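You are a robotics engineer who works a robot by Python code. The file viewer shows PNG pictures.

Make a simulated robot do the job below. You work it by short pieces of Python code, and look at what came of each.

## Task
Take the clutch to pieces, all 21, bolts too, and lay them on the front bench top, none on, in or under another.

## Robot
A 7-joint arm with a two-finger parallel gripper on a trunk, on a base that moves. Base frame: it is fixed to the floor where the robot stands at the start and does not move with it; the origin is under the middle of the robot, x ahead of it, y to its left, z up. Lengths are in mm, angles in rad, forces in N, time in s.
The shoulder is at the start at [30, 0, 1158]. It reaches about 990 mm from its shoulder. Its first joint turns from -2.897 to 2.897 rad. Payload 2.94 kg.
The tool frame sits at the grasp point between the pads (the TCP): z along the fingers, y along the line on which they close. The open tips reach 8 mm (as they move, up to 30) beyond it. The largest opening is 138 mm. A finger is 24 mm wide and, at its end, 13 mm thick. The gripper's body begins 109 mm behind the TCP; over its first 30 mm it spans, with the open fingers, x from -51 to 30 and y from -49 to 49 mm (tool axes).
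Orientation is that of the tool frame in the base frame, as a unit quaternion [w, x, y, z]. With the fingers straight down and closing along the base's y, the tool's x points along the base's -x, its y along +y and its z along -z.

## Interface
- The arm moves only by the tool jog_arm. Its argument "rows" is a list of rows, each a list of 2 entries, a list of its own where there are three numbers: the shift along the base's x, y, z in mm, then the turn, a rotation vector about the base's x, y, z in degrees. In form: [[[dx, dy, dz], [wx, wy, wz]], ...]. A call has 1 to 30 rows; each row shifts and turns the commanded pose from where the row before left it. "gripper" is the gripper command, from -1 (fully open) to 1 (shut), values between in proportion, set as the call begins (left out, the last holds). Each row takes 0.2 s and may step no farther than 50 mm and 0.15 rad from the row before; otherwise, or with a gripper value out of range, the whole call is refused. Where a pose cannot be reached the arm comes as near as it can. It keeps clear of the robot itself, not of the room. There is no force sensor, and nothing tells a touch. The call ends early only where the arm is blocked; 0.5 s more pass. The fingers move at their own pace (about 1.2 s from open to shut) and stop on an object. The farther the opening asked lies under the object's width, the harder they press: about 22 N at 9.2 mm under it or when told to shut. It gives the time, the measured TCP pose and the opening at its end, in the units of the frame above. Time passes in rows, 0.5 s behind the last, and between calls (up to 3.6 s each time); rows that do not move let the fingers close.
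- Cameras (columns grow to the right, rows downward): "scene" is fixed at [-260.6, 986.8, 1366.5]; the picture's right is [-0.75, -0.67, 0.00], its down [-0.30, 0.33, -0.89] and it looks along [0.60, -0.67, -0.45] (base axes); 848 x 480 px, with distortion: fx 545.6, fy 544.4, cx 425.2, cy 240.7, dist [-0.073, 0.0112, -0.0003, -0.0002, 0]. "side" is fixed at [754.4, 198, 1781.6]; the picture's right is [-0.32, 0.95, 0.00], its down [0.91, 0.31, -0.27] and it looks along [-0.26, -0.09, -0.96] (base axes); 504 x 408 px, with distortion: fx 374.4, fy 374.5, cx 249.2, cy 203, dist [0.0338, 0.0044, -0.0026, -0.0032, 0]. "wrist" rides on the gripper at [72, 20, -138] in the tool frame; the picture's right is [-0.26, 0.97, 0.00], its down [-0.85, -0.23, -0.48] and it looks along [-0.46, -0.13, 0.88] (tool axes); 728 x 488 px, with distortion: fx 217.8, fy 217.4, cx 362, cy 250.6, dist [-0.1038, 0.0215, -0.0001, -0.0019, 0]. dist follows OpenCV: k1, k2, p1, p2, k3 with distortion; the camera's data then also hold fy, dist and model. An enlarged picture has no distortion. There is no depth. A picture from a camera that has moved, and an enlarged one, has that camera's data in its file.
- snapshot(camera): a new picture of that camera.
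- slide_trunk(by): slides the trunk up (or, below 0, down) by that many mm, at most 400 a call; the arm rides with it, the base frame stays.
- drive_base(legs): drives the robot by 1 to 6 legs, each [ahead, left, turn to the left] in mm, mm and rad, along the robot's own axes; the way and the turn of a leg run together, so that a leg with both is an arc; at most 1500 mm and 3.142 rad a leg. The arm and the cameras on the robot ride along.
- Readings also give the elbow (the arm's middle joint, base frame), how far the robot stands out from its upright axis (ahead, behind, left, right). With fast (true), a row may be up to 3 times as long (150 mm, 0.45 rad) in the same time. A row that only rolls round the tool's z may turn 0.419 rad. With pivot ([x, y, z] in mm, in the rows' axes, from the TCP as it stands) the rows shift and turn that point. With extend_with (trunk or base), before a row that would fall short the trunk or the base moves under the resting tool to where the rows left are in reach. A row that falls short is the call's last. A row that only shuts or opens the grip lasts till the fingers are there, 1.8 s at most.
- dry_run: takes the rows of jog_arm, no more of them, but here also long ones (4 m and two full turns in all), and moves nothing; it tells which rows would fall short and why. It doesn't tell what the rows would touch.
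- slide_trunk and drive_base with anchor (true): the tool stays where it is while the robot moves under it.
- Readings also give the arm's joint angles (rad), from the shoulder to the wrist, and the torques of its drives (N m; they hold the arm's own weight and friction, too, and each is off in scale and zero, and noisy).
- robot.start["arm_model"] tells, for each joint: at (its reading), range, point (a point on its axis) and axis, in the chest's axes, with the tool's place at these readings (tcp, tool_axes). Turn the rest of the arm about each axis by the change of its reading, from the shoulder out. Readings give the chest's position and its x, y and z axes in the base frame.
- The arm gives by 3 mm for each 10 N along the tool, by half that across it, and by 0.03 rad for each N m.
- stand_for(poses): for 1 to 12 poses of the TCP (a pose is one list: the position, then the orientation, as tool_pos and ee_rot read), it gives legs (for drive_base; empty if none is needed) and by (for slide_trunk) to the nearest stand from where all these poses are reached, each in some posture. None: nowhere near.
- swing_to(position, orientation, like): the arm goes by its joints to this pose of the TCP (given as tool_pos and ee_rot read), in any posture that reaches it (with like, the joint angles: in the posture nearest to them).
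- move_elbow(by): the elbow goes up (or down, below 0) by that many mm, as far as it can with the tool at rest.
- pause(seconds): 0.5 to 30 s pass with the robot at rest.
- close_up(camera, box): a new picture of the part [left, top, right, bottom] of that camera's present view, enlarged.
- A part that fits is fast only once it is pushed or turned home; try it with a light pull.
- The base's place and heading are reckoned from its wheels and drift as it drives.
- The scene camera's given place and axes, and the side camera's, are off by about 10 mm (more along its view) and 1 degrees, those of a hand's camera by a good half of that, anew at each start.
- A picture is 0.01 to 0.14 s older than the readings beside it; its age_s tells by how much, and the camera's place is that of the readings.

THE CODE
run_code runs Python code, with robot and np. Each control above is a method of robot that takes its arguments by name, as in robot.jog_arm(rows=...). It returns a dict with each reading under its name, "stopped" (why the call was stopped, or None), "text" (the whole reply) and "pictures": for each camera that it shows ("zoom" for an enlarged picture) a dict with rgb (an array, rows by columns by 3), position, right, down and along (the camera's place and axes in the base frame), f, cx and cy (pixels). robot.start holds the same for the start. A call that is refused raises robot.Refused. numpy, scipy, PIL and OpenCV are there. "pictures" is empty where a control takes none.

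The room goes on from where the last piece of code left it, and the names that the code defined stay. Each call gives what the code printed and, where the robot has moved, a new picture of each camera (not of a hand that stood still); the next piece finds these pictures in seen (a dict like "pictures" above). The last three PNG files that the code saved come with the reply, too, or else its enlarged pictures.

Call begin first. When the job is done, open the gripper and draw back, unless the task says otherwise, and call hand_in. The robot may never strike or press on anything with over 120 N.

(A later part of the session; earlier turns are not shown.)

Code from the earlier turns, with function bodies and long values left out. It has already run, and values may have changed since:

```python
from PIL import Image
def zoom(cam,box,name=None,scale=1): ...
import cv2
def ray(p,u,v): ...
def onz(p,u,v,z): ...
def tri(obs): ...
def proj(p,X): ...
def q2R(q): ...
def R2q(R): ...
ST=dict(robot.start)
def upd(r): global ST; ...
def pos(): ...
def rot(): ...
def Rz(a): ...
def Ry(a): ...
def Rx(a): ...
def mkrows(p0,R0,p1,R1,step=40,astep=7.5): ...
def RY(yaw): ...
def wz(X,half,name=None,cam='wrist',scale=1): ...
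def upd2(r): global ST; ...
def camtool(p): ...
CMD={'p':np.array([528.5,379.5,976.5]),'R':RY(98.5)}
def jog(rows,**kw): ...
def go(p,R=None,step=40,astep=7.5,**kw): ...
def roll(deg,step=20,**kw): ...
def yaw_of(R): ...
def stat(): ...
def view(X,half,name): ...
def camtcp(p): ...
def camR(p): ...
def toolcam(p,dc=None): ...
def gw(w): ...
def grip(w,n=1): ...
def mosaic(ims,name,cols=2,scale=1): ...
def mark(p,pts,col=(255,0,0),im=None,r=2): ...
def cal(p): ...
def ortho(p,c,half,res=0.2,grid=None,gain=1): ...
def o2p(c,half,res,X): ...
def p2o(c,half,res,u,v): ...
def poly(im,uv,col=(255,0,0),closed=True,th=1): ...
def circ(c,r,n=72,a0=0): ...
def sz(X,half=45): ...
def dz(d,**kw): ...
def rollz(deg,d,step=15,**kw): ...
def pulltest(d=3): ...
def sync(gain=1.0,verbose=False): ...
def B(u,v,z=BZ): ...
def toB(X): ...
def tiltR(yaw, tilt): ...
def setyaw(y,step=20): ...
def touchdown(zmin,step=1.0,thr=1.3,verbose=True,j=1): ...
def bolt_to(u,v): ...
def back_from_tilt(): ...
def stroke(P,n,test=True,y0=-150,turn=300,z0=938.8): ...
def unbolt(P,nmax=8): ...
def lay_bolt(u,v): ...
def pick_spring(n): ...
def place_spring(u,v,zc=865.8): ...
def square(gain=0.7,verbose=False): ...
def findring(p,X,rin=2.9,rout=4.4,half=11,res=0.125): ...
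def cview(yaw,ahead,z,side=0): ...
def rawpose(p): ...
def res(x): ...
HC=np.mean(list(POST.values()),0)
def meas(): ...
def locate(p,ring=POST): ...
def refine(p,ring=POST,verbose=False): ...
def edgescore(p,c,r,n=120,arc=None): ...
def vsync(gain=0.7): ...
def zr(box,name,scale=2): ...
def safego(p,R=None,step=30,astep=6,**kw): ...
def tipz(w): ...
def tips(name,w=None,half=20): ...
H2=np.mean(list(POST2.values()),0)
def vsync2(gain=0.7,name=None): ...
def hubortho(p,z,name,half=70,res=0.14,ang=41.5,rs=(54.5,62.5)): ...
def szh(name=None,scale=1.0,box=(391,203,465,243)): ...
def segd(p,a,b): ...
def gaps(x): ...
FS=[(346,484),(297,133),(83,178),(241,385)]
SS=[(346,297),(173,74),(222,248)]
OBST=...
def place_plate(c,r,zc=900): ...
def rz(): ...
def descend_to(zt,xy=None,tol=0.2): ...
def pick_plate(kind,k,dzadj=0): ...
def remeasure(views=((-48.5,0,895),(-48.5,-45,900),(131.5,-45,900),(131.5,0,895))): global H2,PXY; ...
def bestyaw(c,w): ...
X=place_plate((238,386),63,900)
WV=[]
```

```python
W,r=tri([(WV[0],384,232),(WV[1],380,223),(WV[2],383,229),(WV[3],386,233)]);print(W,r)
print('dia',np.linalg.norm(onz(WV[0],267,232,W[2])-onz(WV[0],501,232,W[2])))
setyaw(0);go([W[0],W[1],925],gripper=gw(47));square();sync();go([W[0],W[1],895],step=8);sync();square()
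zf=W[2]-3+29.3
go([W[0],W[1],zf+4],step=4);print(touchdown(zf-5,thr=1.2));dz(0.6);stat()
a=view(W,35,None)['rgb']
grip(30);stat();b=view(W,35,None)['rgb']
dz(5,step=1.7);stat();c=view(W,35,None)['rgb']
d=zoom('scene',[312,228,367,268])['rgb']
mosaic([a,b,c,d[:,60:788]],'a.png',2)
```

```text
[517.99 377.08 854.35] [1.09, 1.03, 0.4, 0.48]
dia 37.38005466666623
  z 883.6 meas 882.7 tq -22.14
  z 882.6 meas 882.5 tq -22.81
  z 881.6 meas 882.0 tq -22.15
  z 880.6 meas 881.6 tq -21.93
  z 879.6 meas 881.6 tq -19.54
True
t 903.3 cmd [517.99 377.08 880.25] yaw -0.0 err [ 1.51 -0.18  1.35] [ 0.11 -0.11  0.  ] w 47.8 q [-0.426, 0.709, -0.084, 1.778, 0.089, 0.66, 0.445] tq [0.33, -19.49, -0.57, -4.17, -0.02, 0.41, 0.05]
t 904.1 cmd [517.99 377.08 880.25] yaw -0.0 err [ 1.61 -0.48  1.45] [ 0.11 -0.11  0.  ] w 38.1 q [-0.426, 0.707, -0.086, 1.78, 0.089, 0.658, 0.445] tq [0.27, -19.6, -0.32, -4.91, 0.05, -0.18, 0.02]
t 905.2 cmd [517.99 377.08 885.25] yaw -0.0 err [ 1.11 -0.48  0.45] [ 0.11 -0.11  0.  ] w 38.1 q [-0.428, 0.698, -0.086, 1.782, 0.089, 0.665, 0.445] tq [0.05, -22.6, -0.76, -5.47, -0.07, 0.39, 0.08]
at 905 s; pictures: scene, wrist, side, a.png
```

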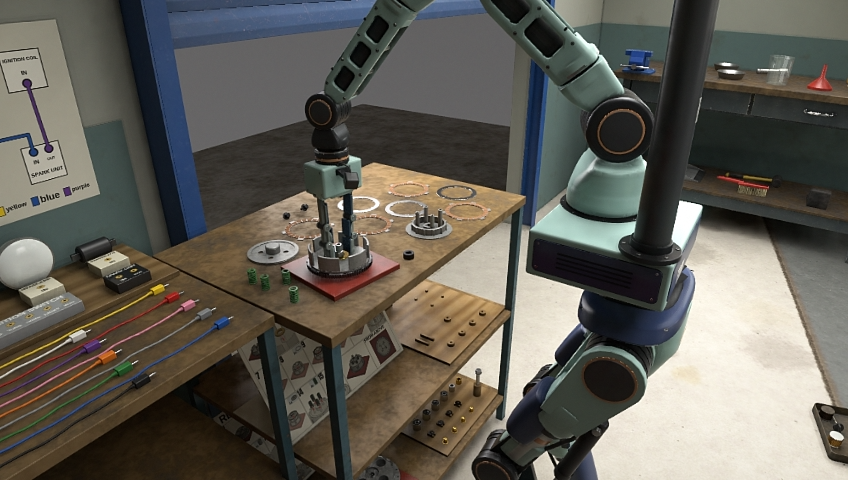

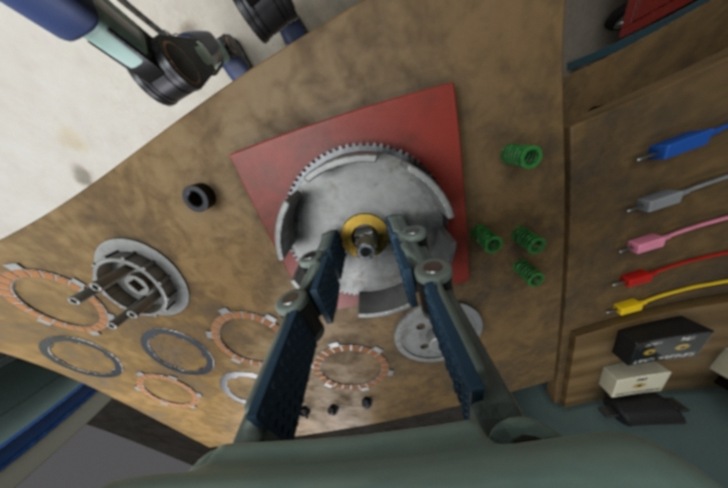

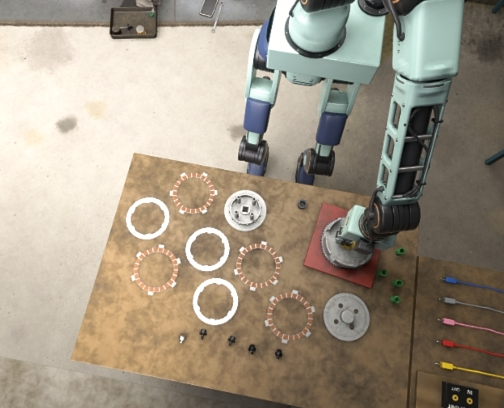

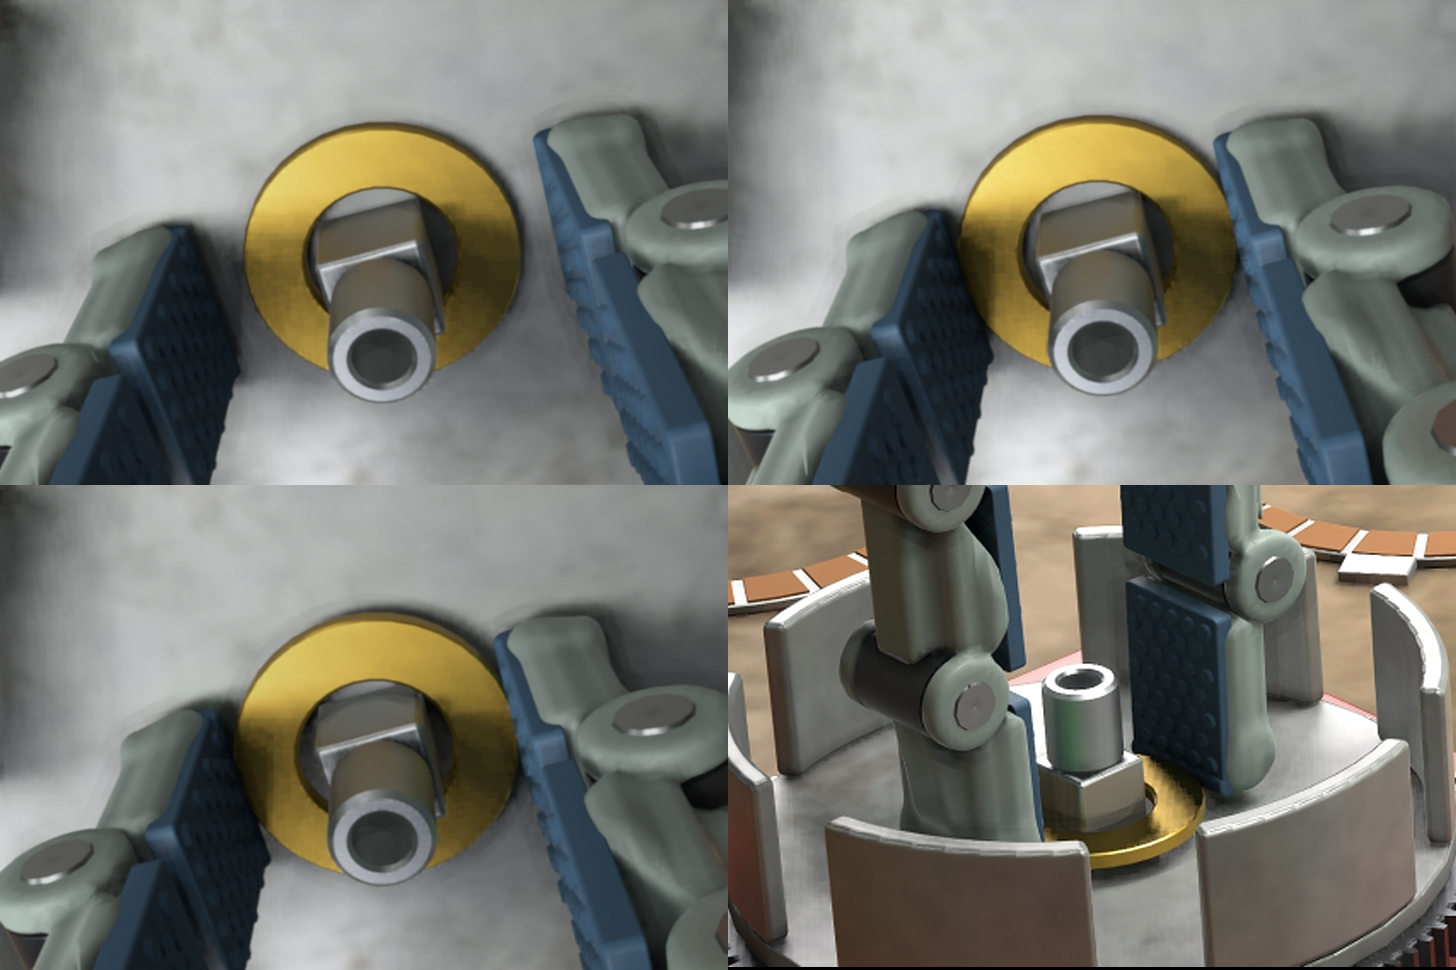

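```python
for k in range(3):
    dz(10,step=2);print(ST['width'],ST['joint torques'][1],pos());assert ST['width']>36
go(np.r_[CMD['p'][:2],945],step=8)
zoom('scene',[300,205,380,280],'b.png')
X=B(132,447);setyaw(8.4);go([X[0],X[1],945],step=22);go([X[0],X[1],866],step=14);sync();square();go([X[0],X[1],853.3],step=5)
print(touchdown(845),ST['width']);dz(0.7);grip(47);dz(15,step=5);go([X[0],X[1],960],step=25)
p=view(X,70,'a.png')
```

```text
38.1 -22.16 [519.1 377.3 895.3]
38.1 -21.9 [519.  377.8 905.2]
38.1 -22.29 [518.2 376.4 915.1]
  z 852.3 meas 851.3 tq -20.82
  z 851.3 meas 851.4 tq -21.37
  z 850.3 meas 851.1 tq -21.57
  z 849.3 meas 850.7 tq -20.19
  z 848.3 meas 850.6 tq -19.20
True 38.1
at 921 s; pictures: scene, wrist, side, b.png, a.png
```

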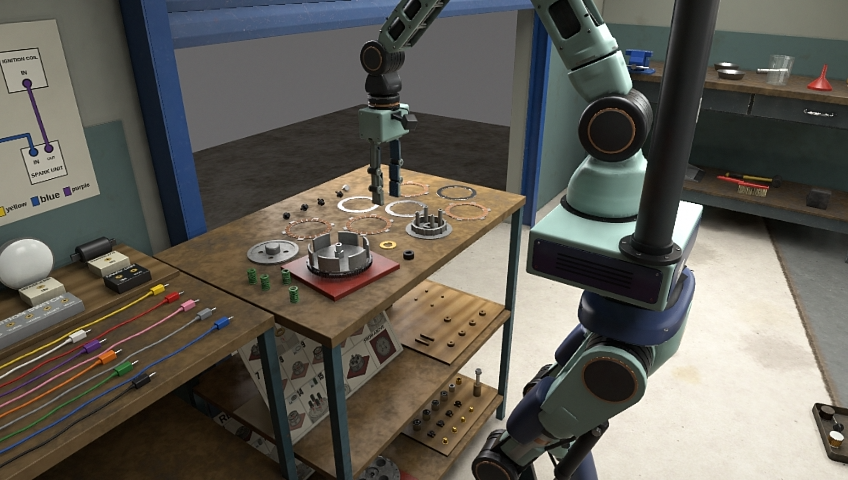

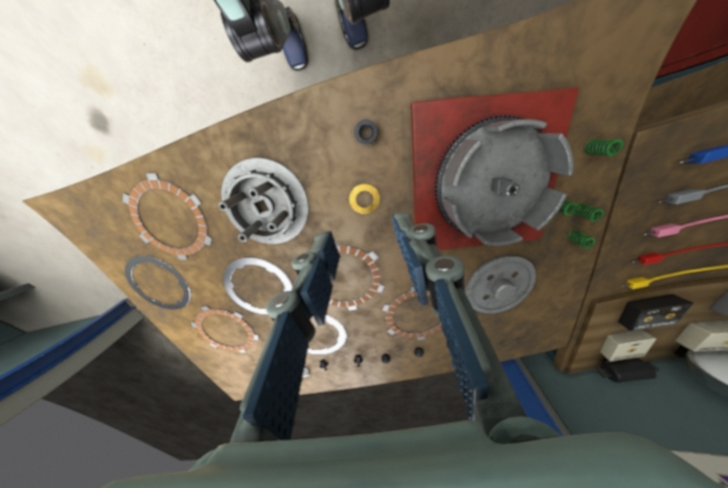

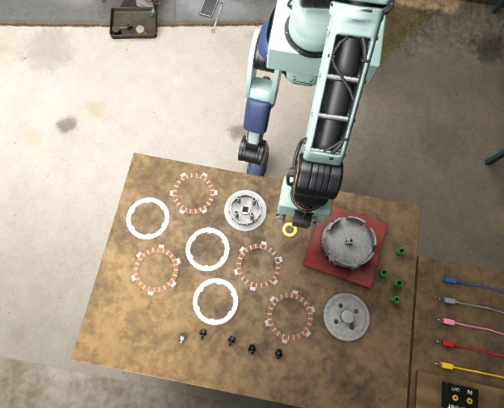

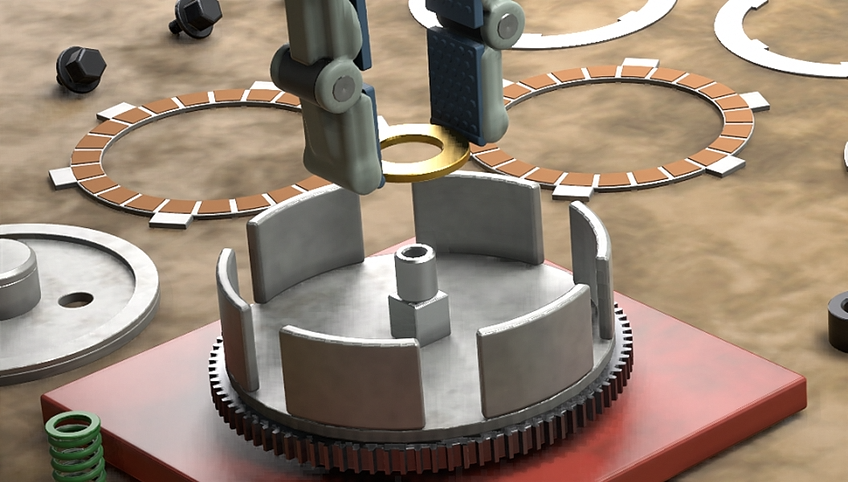

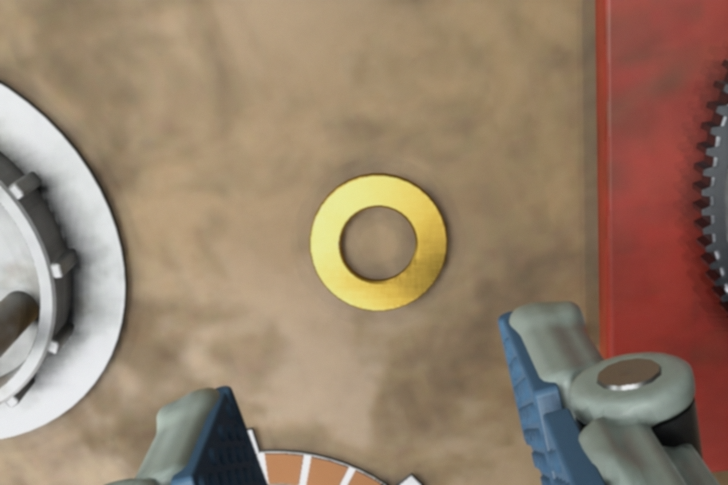

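```python
go([CMD['p'][0],CMD['p'][1],975]);go([558.8,479.7,975],gripper=gw(50));setyaw(-90);square();go([558.8,479.7,905],step=14);sync()
p=cal(view([558.8,479.7,847],45,None));c=np.array([558.8,479.7,847.5])
im=ortho(p,c,50,0.15);poly(im,o2p(c,50,0.15,circ(c,8.4)));Image.fromarray(im).save('a.png');stat()
```

```text
t 926.6 cmd [558.13 477.91 904.7 ] yaw -90.0 err [-0.13  0.59  0.6 ] [-0.   -0.16  0.  ] w 49.7 q [-0.728, 0.892, -0.396, 1.393, 0.38, 0.93, 1.962] tq [0.1, -26.3, -2.5, -6.48, 0.04, -0.11, 0.0]
at 927 s; pictures: scene, wrist, side, a.png
```

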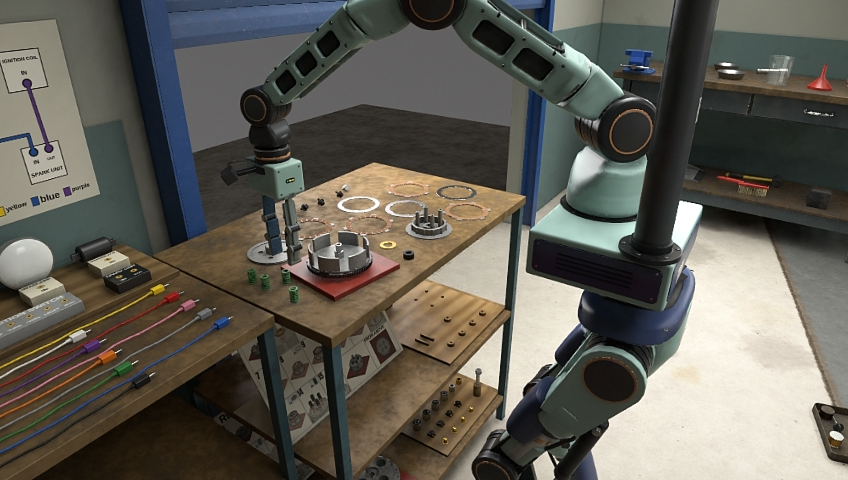

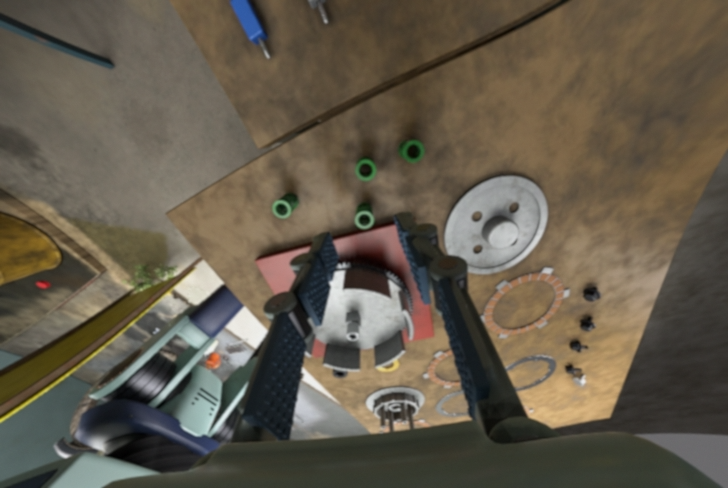

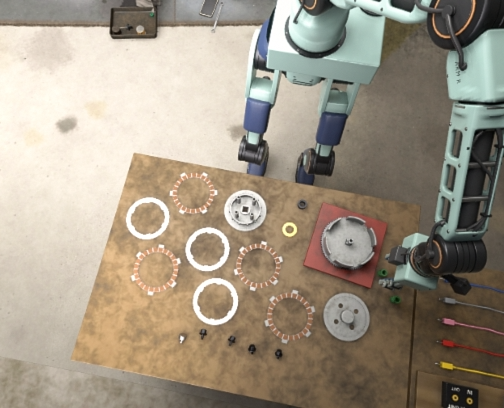

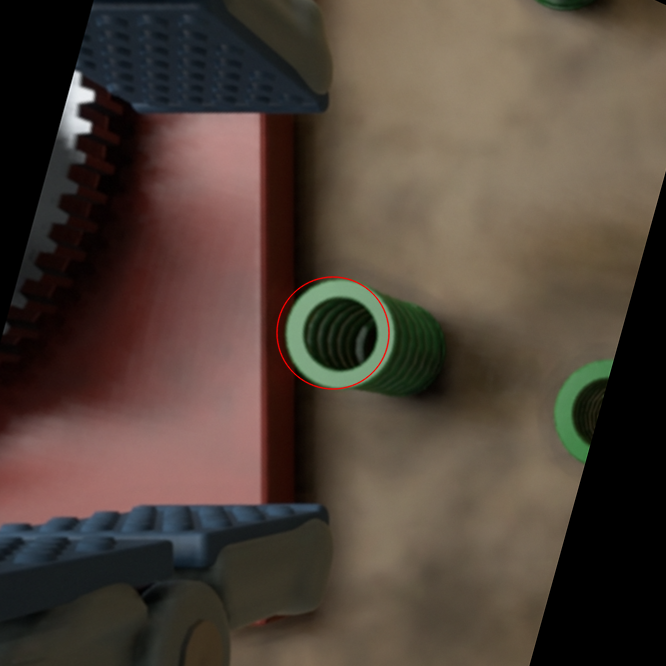

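```python
go([558.9,480.4,890],gripper=gw(30));sync();go([558.9,480.4,866.5],step=6)
grip(9);stat();dz(45,step=8);assert ST['width']>15
X=B(174,730);go([X[0],X[1],912],step=15);setyaw(8.4,step=14);square();go([X[0],X[1],885],step=10);sync();go([X[0],X[1],870],step=5)
print(touchdown(861));dz(0.7);grip(21);robot.pause(seconds=0.7);grip(34)
a=view(X+[0,0,20],45,None)['rgb'];dz(35,step=6);b=view(X+[0,0,20],60,None)['rgb']
go([X[0],X[1],985]);mosaic([a,b],'a.png',2)
```

```text
t 929.7 cmd [558.9 480.4 866.5] yaw -90.0 err [ 0.6 -0.6 -0. ] [-0.   -0.16  0.  ] w 16.8 q [-0.717, 0.958, -0.377, 1.388, 0.4, 0.869, 1.951] tq [0.17, -26.28, -2.57, -6.57, -0.01, -0.01, 0.05]
  z 869.0 meas 869.9 tq -25.77
  z 868.0 meas 867.9 tq -26.09
  z 867.0 meas 867.7 tq -26.33
  z 866.0 meas 865.6 tq -25.91
  z 865.0 meas 865.6 tq -24.33
True
at 944 s; pictures: scene, wrist, side, a.png
```

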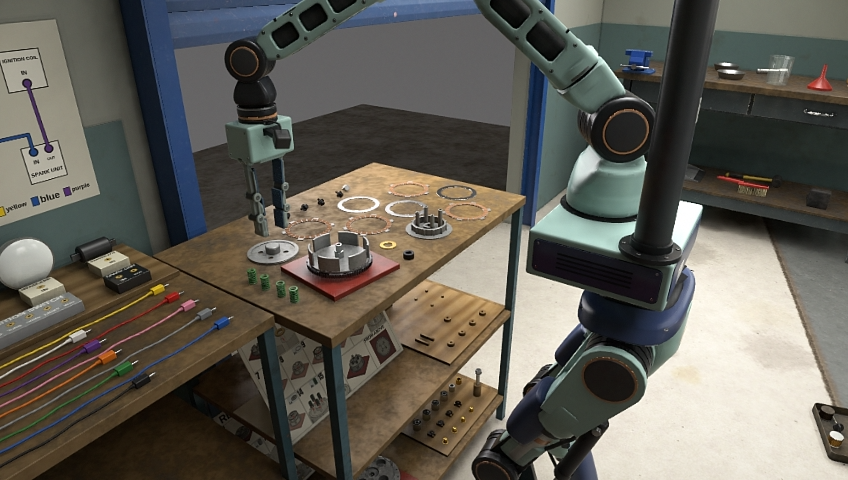

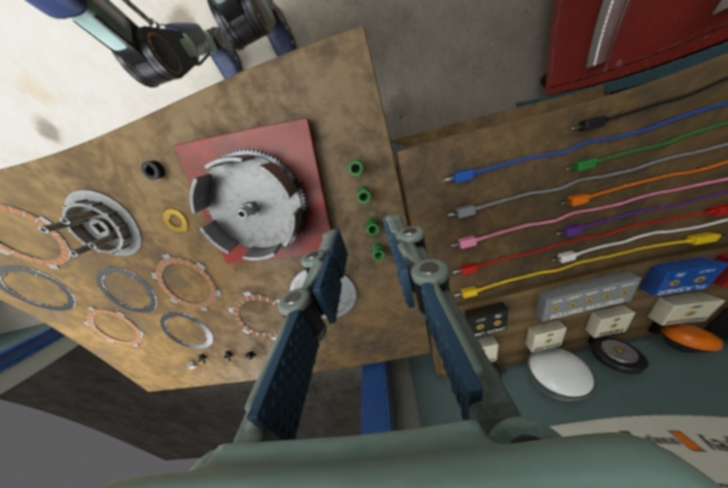

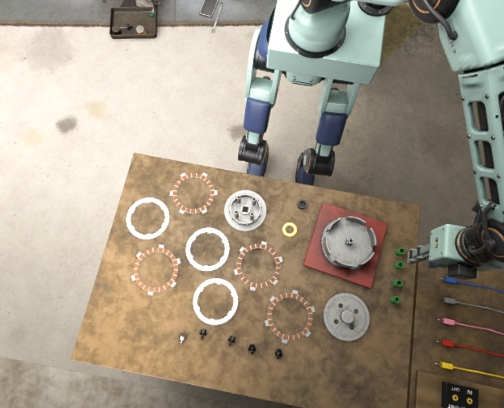

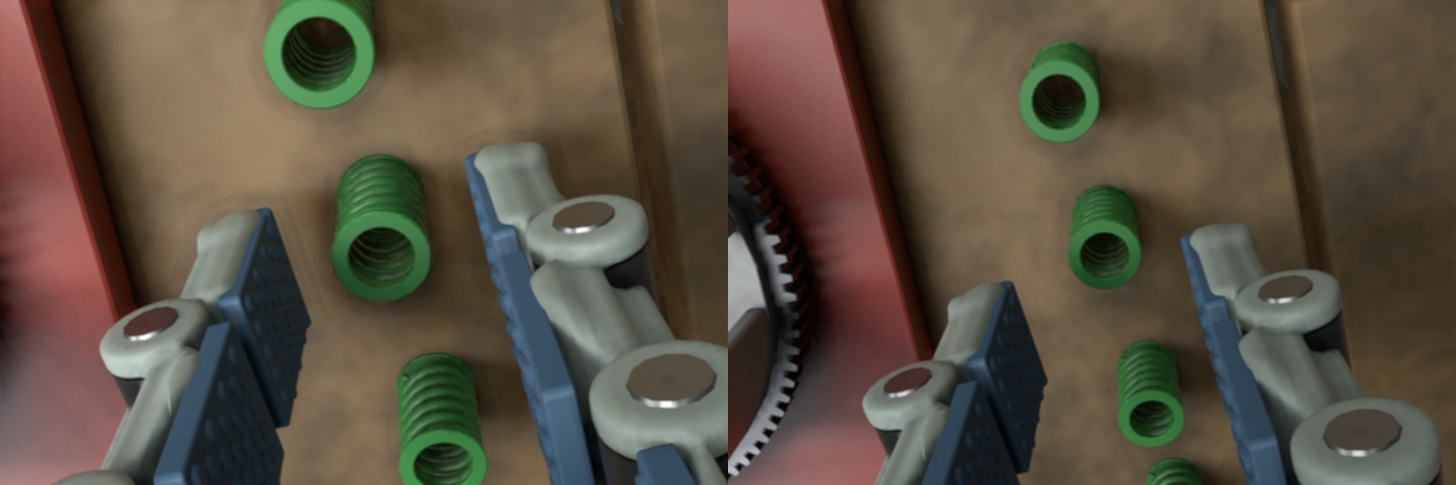

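```python
go([CMD['p'][0],CMD['p'][1],1050],gripper=-1);safego([400,110,1170],step=35);stat()
a=zoom('side',[65,145,430,385]);robot.pause(seconds=10);b=zoom('side',[65,145,430,385],'a.png',2.4)
d=np.abs(cv2.GaussianBlur(a['rgb'].astype(np.float32),(0,0),1.2)-cv2.GaussianBlur(b['rgb'].astype(np.float32),(0,0),1.2)).max(2);print('max change',d.max(),(d>25).sum())
zoom('scene',[235,170,510,310],'b.png',1.7);
```

```text
t 947.9 cmd [ 400.  110. 1170.] yaw 8.4 err [-1.8  2.9  1.1] [ 0.11  0.01 -0.14] w 137.6 q [-0.204, -0.188, -0.363, 2.058, -0.068, 1.258, -0.126] tq [0.09, -6.72, 0.49, -8.46, -0.08, 0.16, 0.07]
max change 43.670616 79
at 958 s; pictures: scene, wrist, side, a.png, b.png
```

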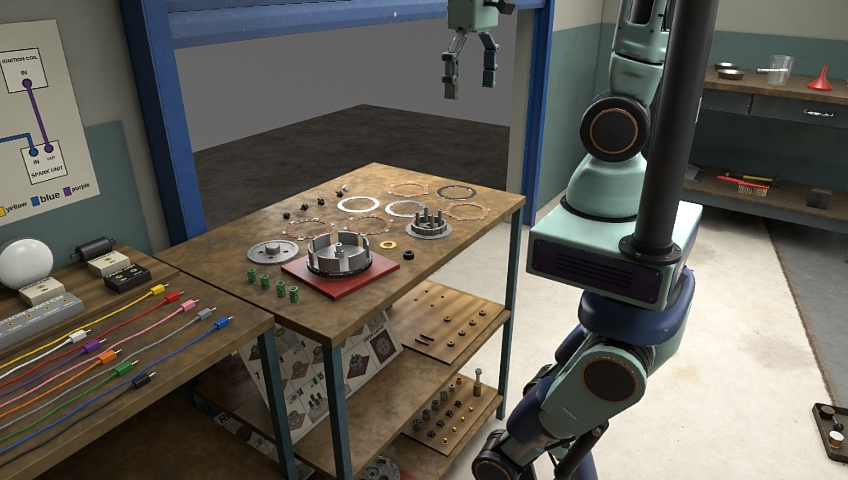

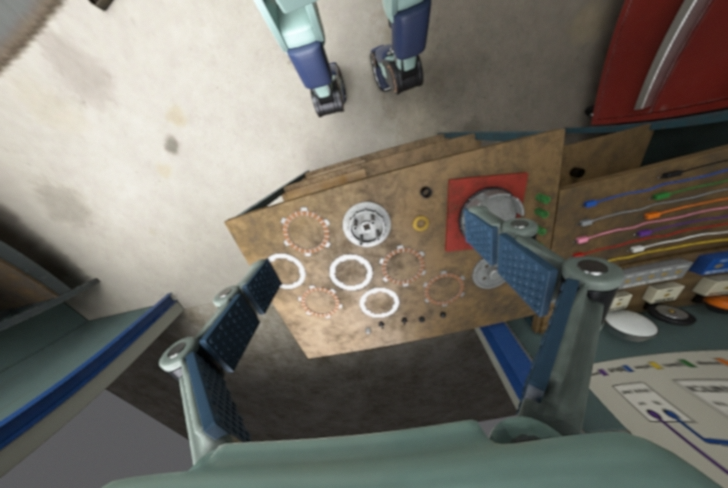

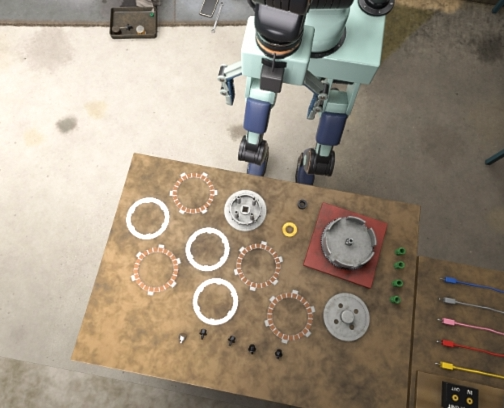

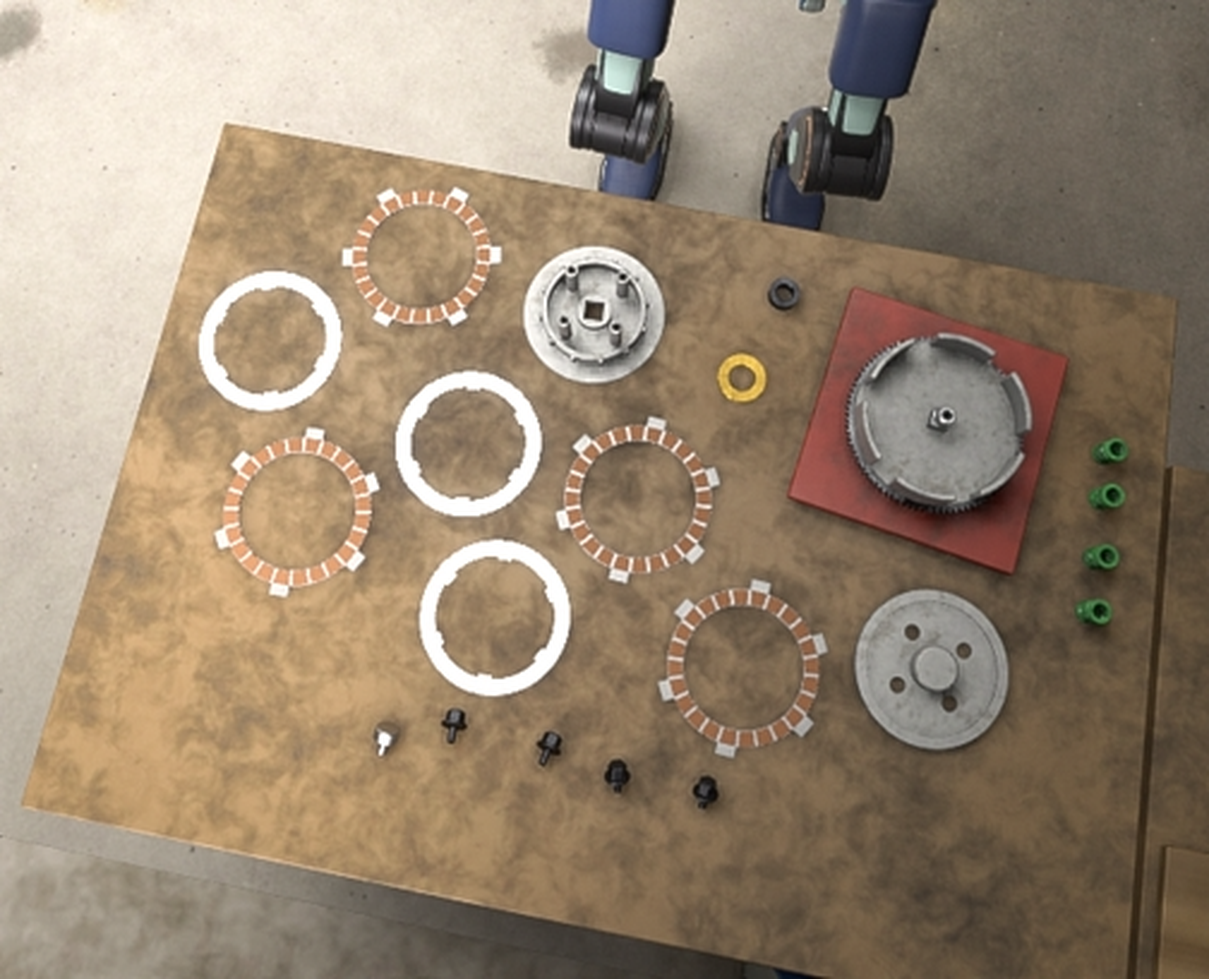

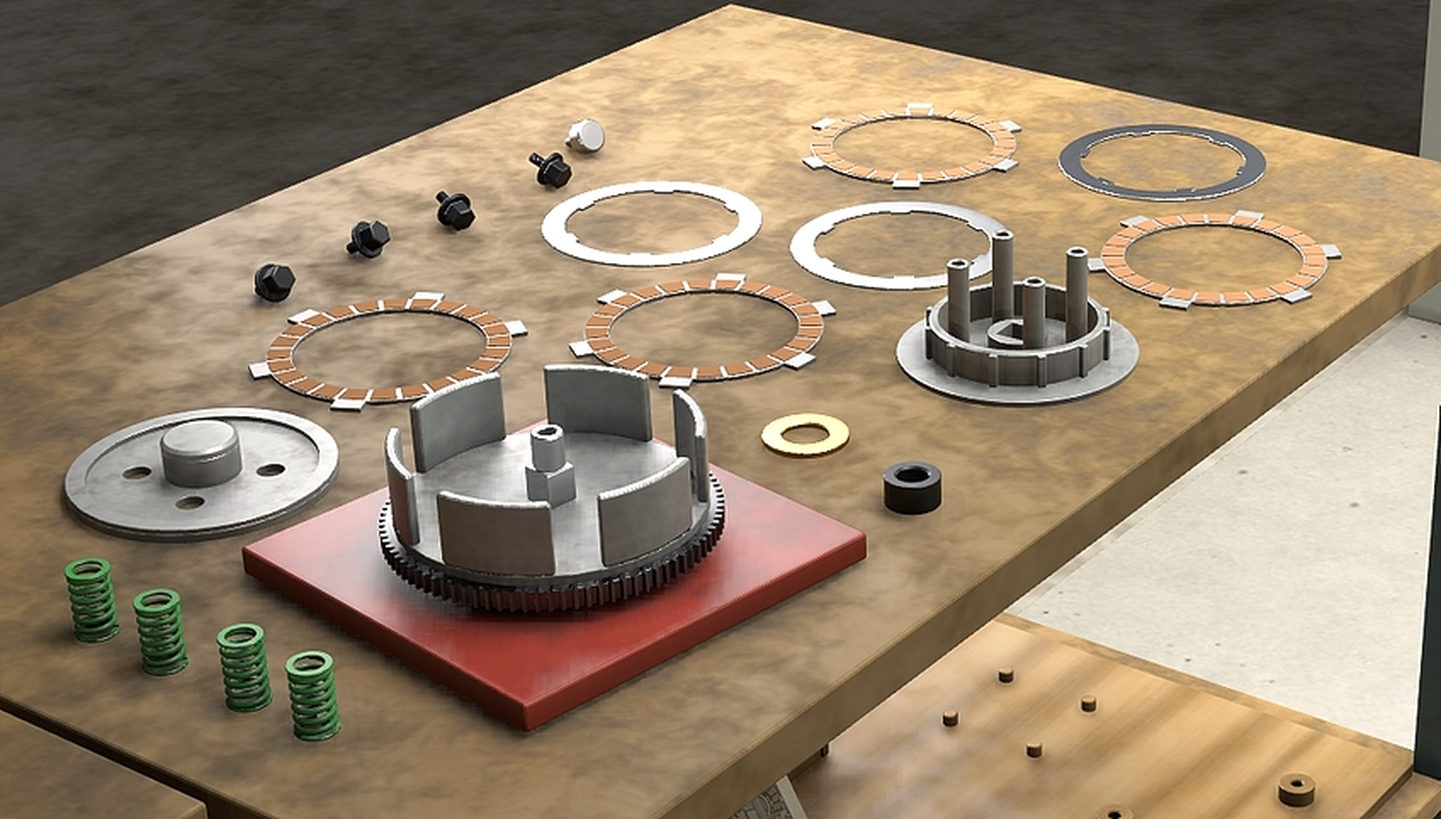

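```python
ys,xs=np.nonzero(d>15);print(np.c_[xs,ys].min(0)*2.4,np.c_[xs,ys].max(0)*2.4,len(xs))
Image.fromarray(np.clip(d*6,0,255).astype(np.uint8)).resize((1008,816)).save('a.png')
```

```text
[576.   0.] [825.6 177.6] 201
at 958 s; pictures: a.png
```

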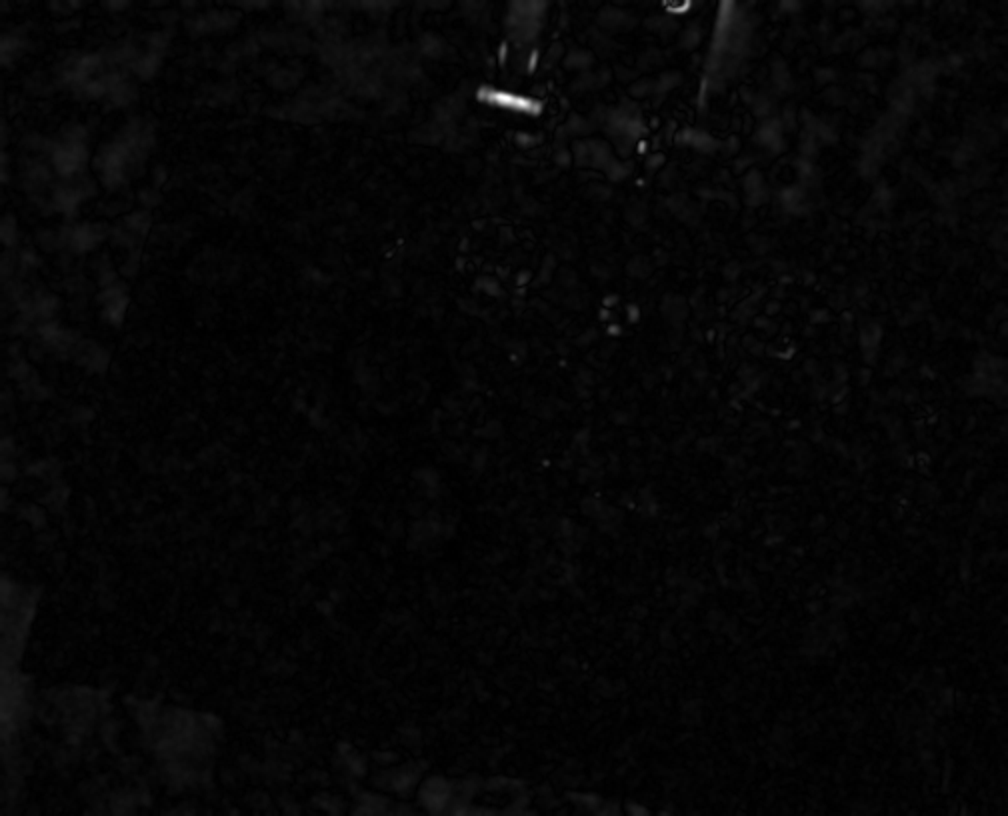

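Request:
hand_in()

```text
Handed in.
```

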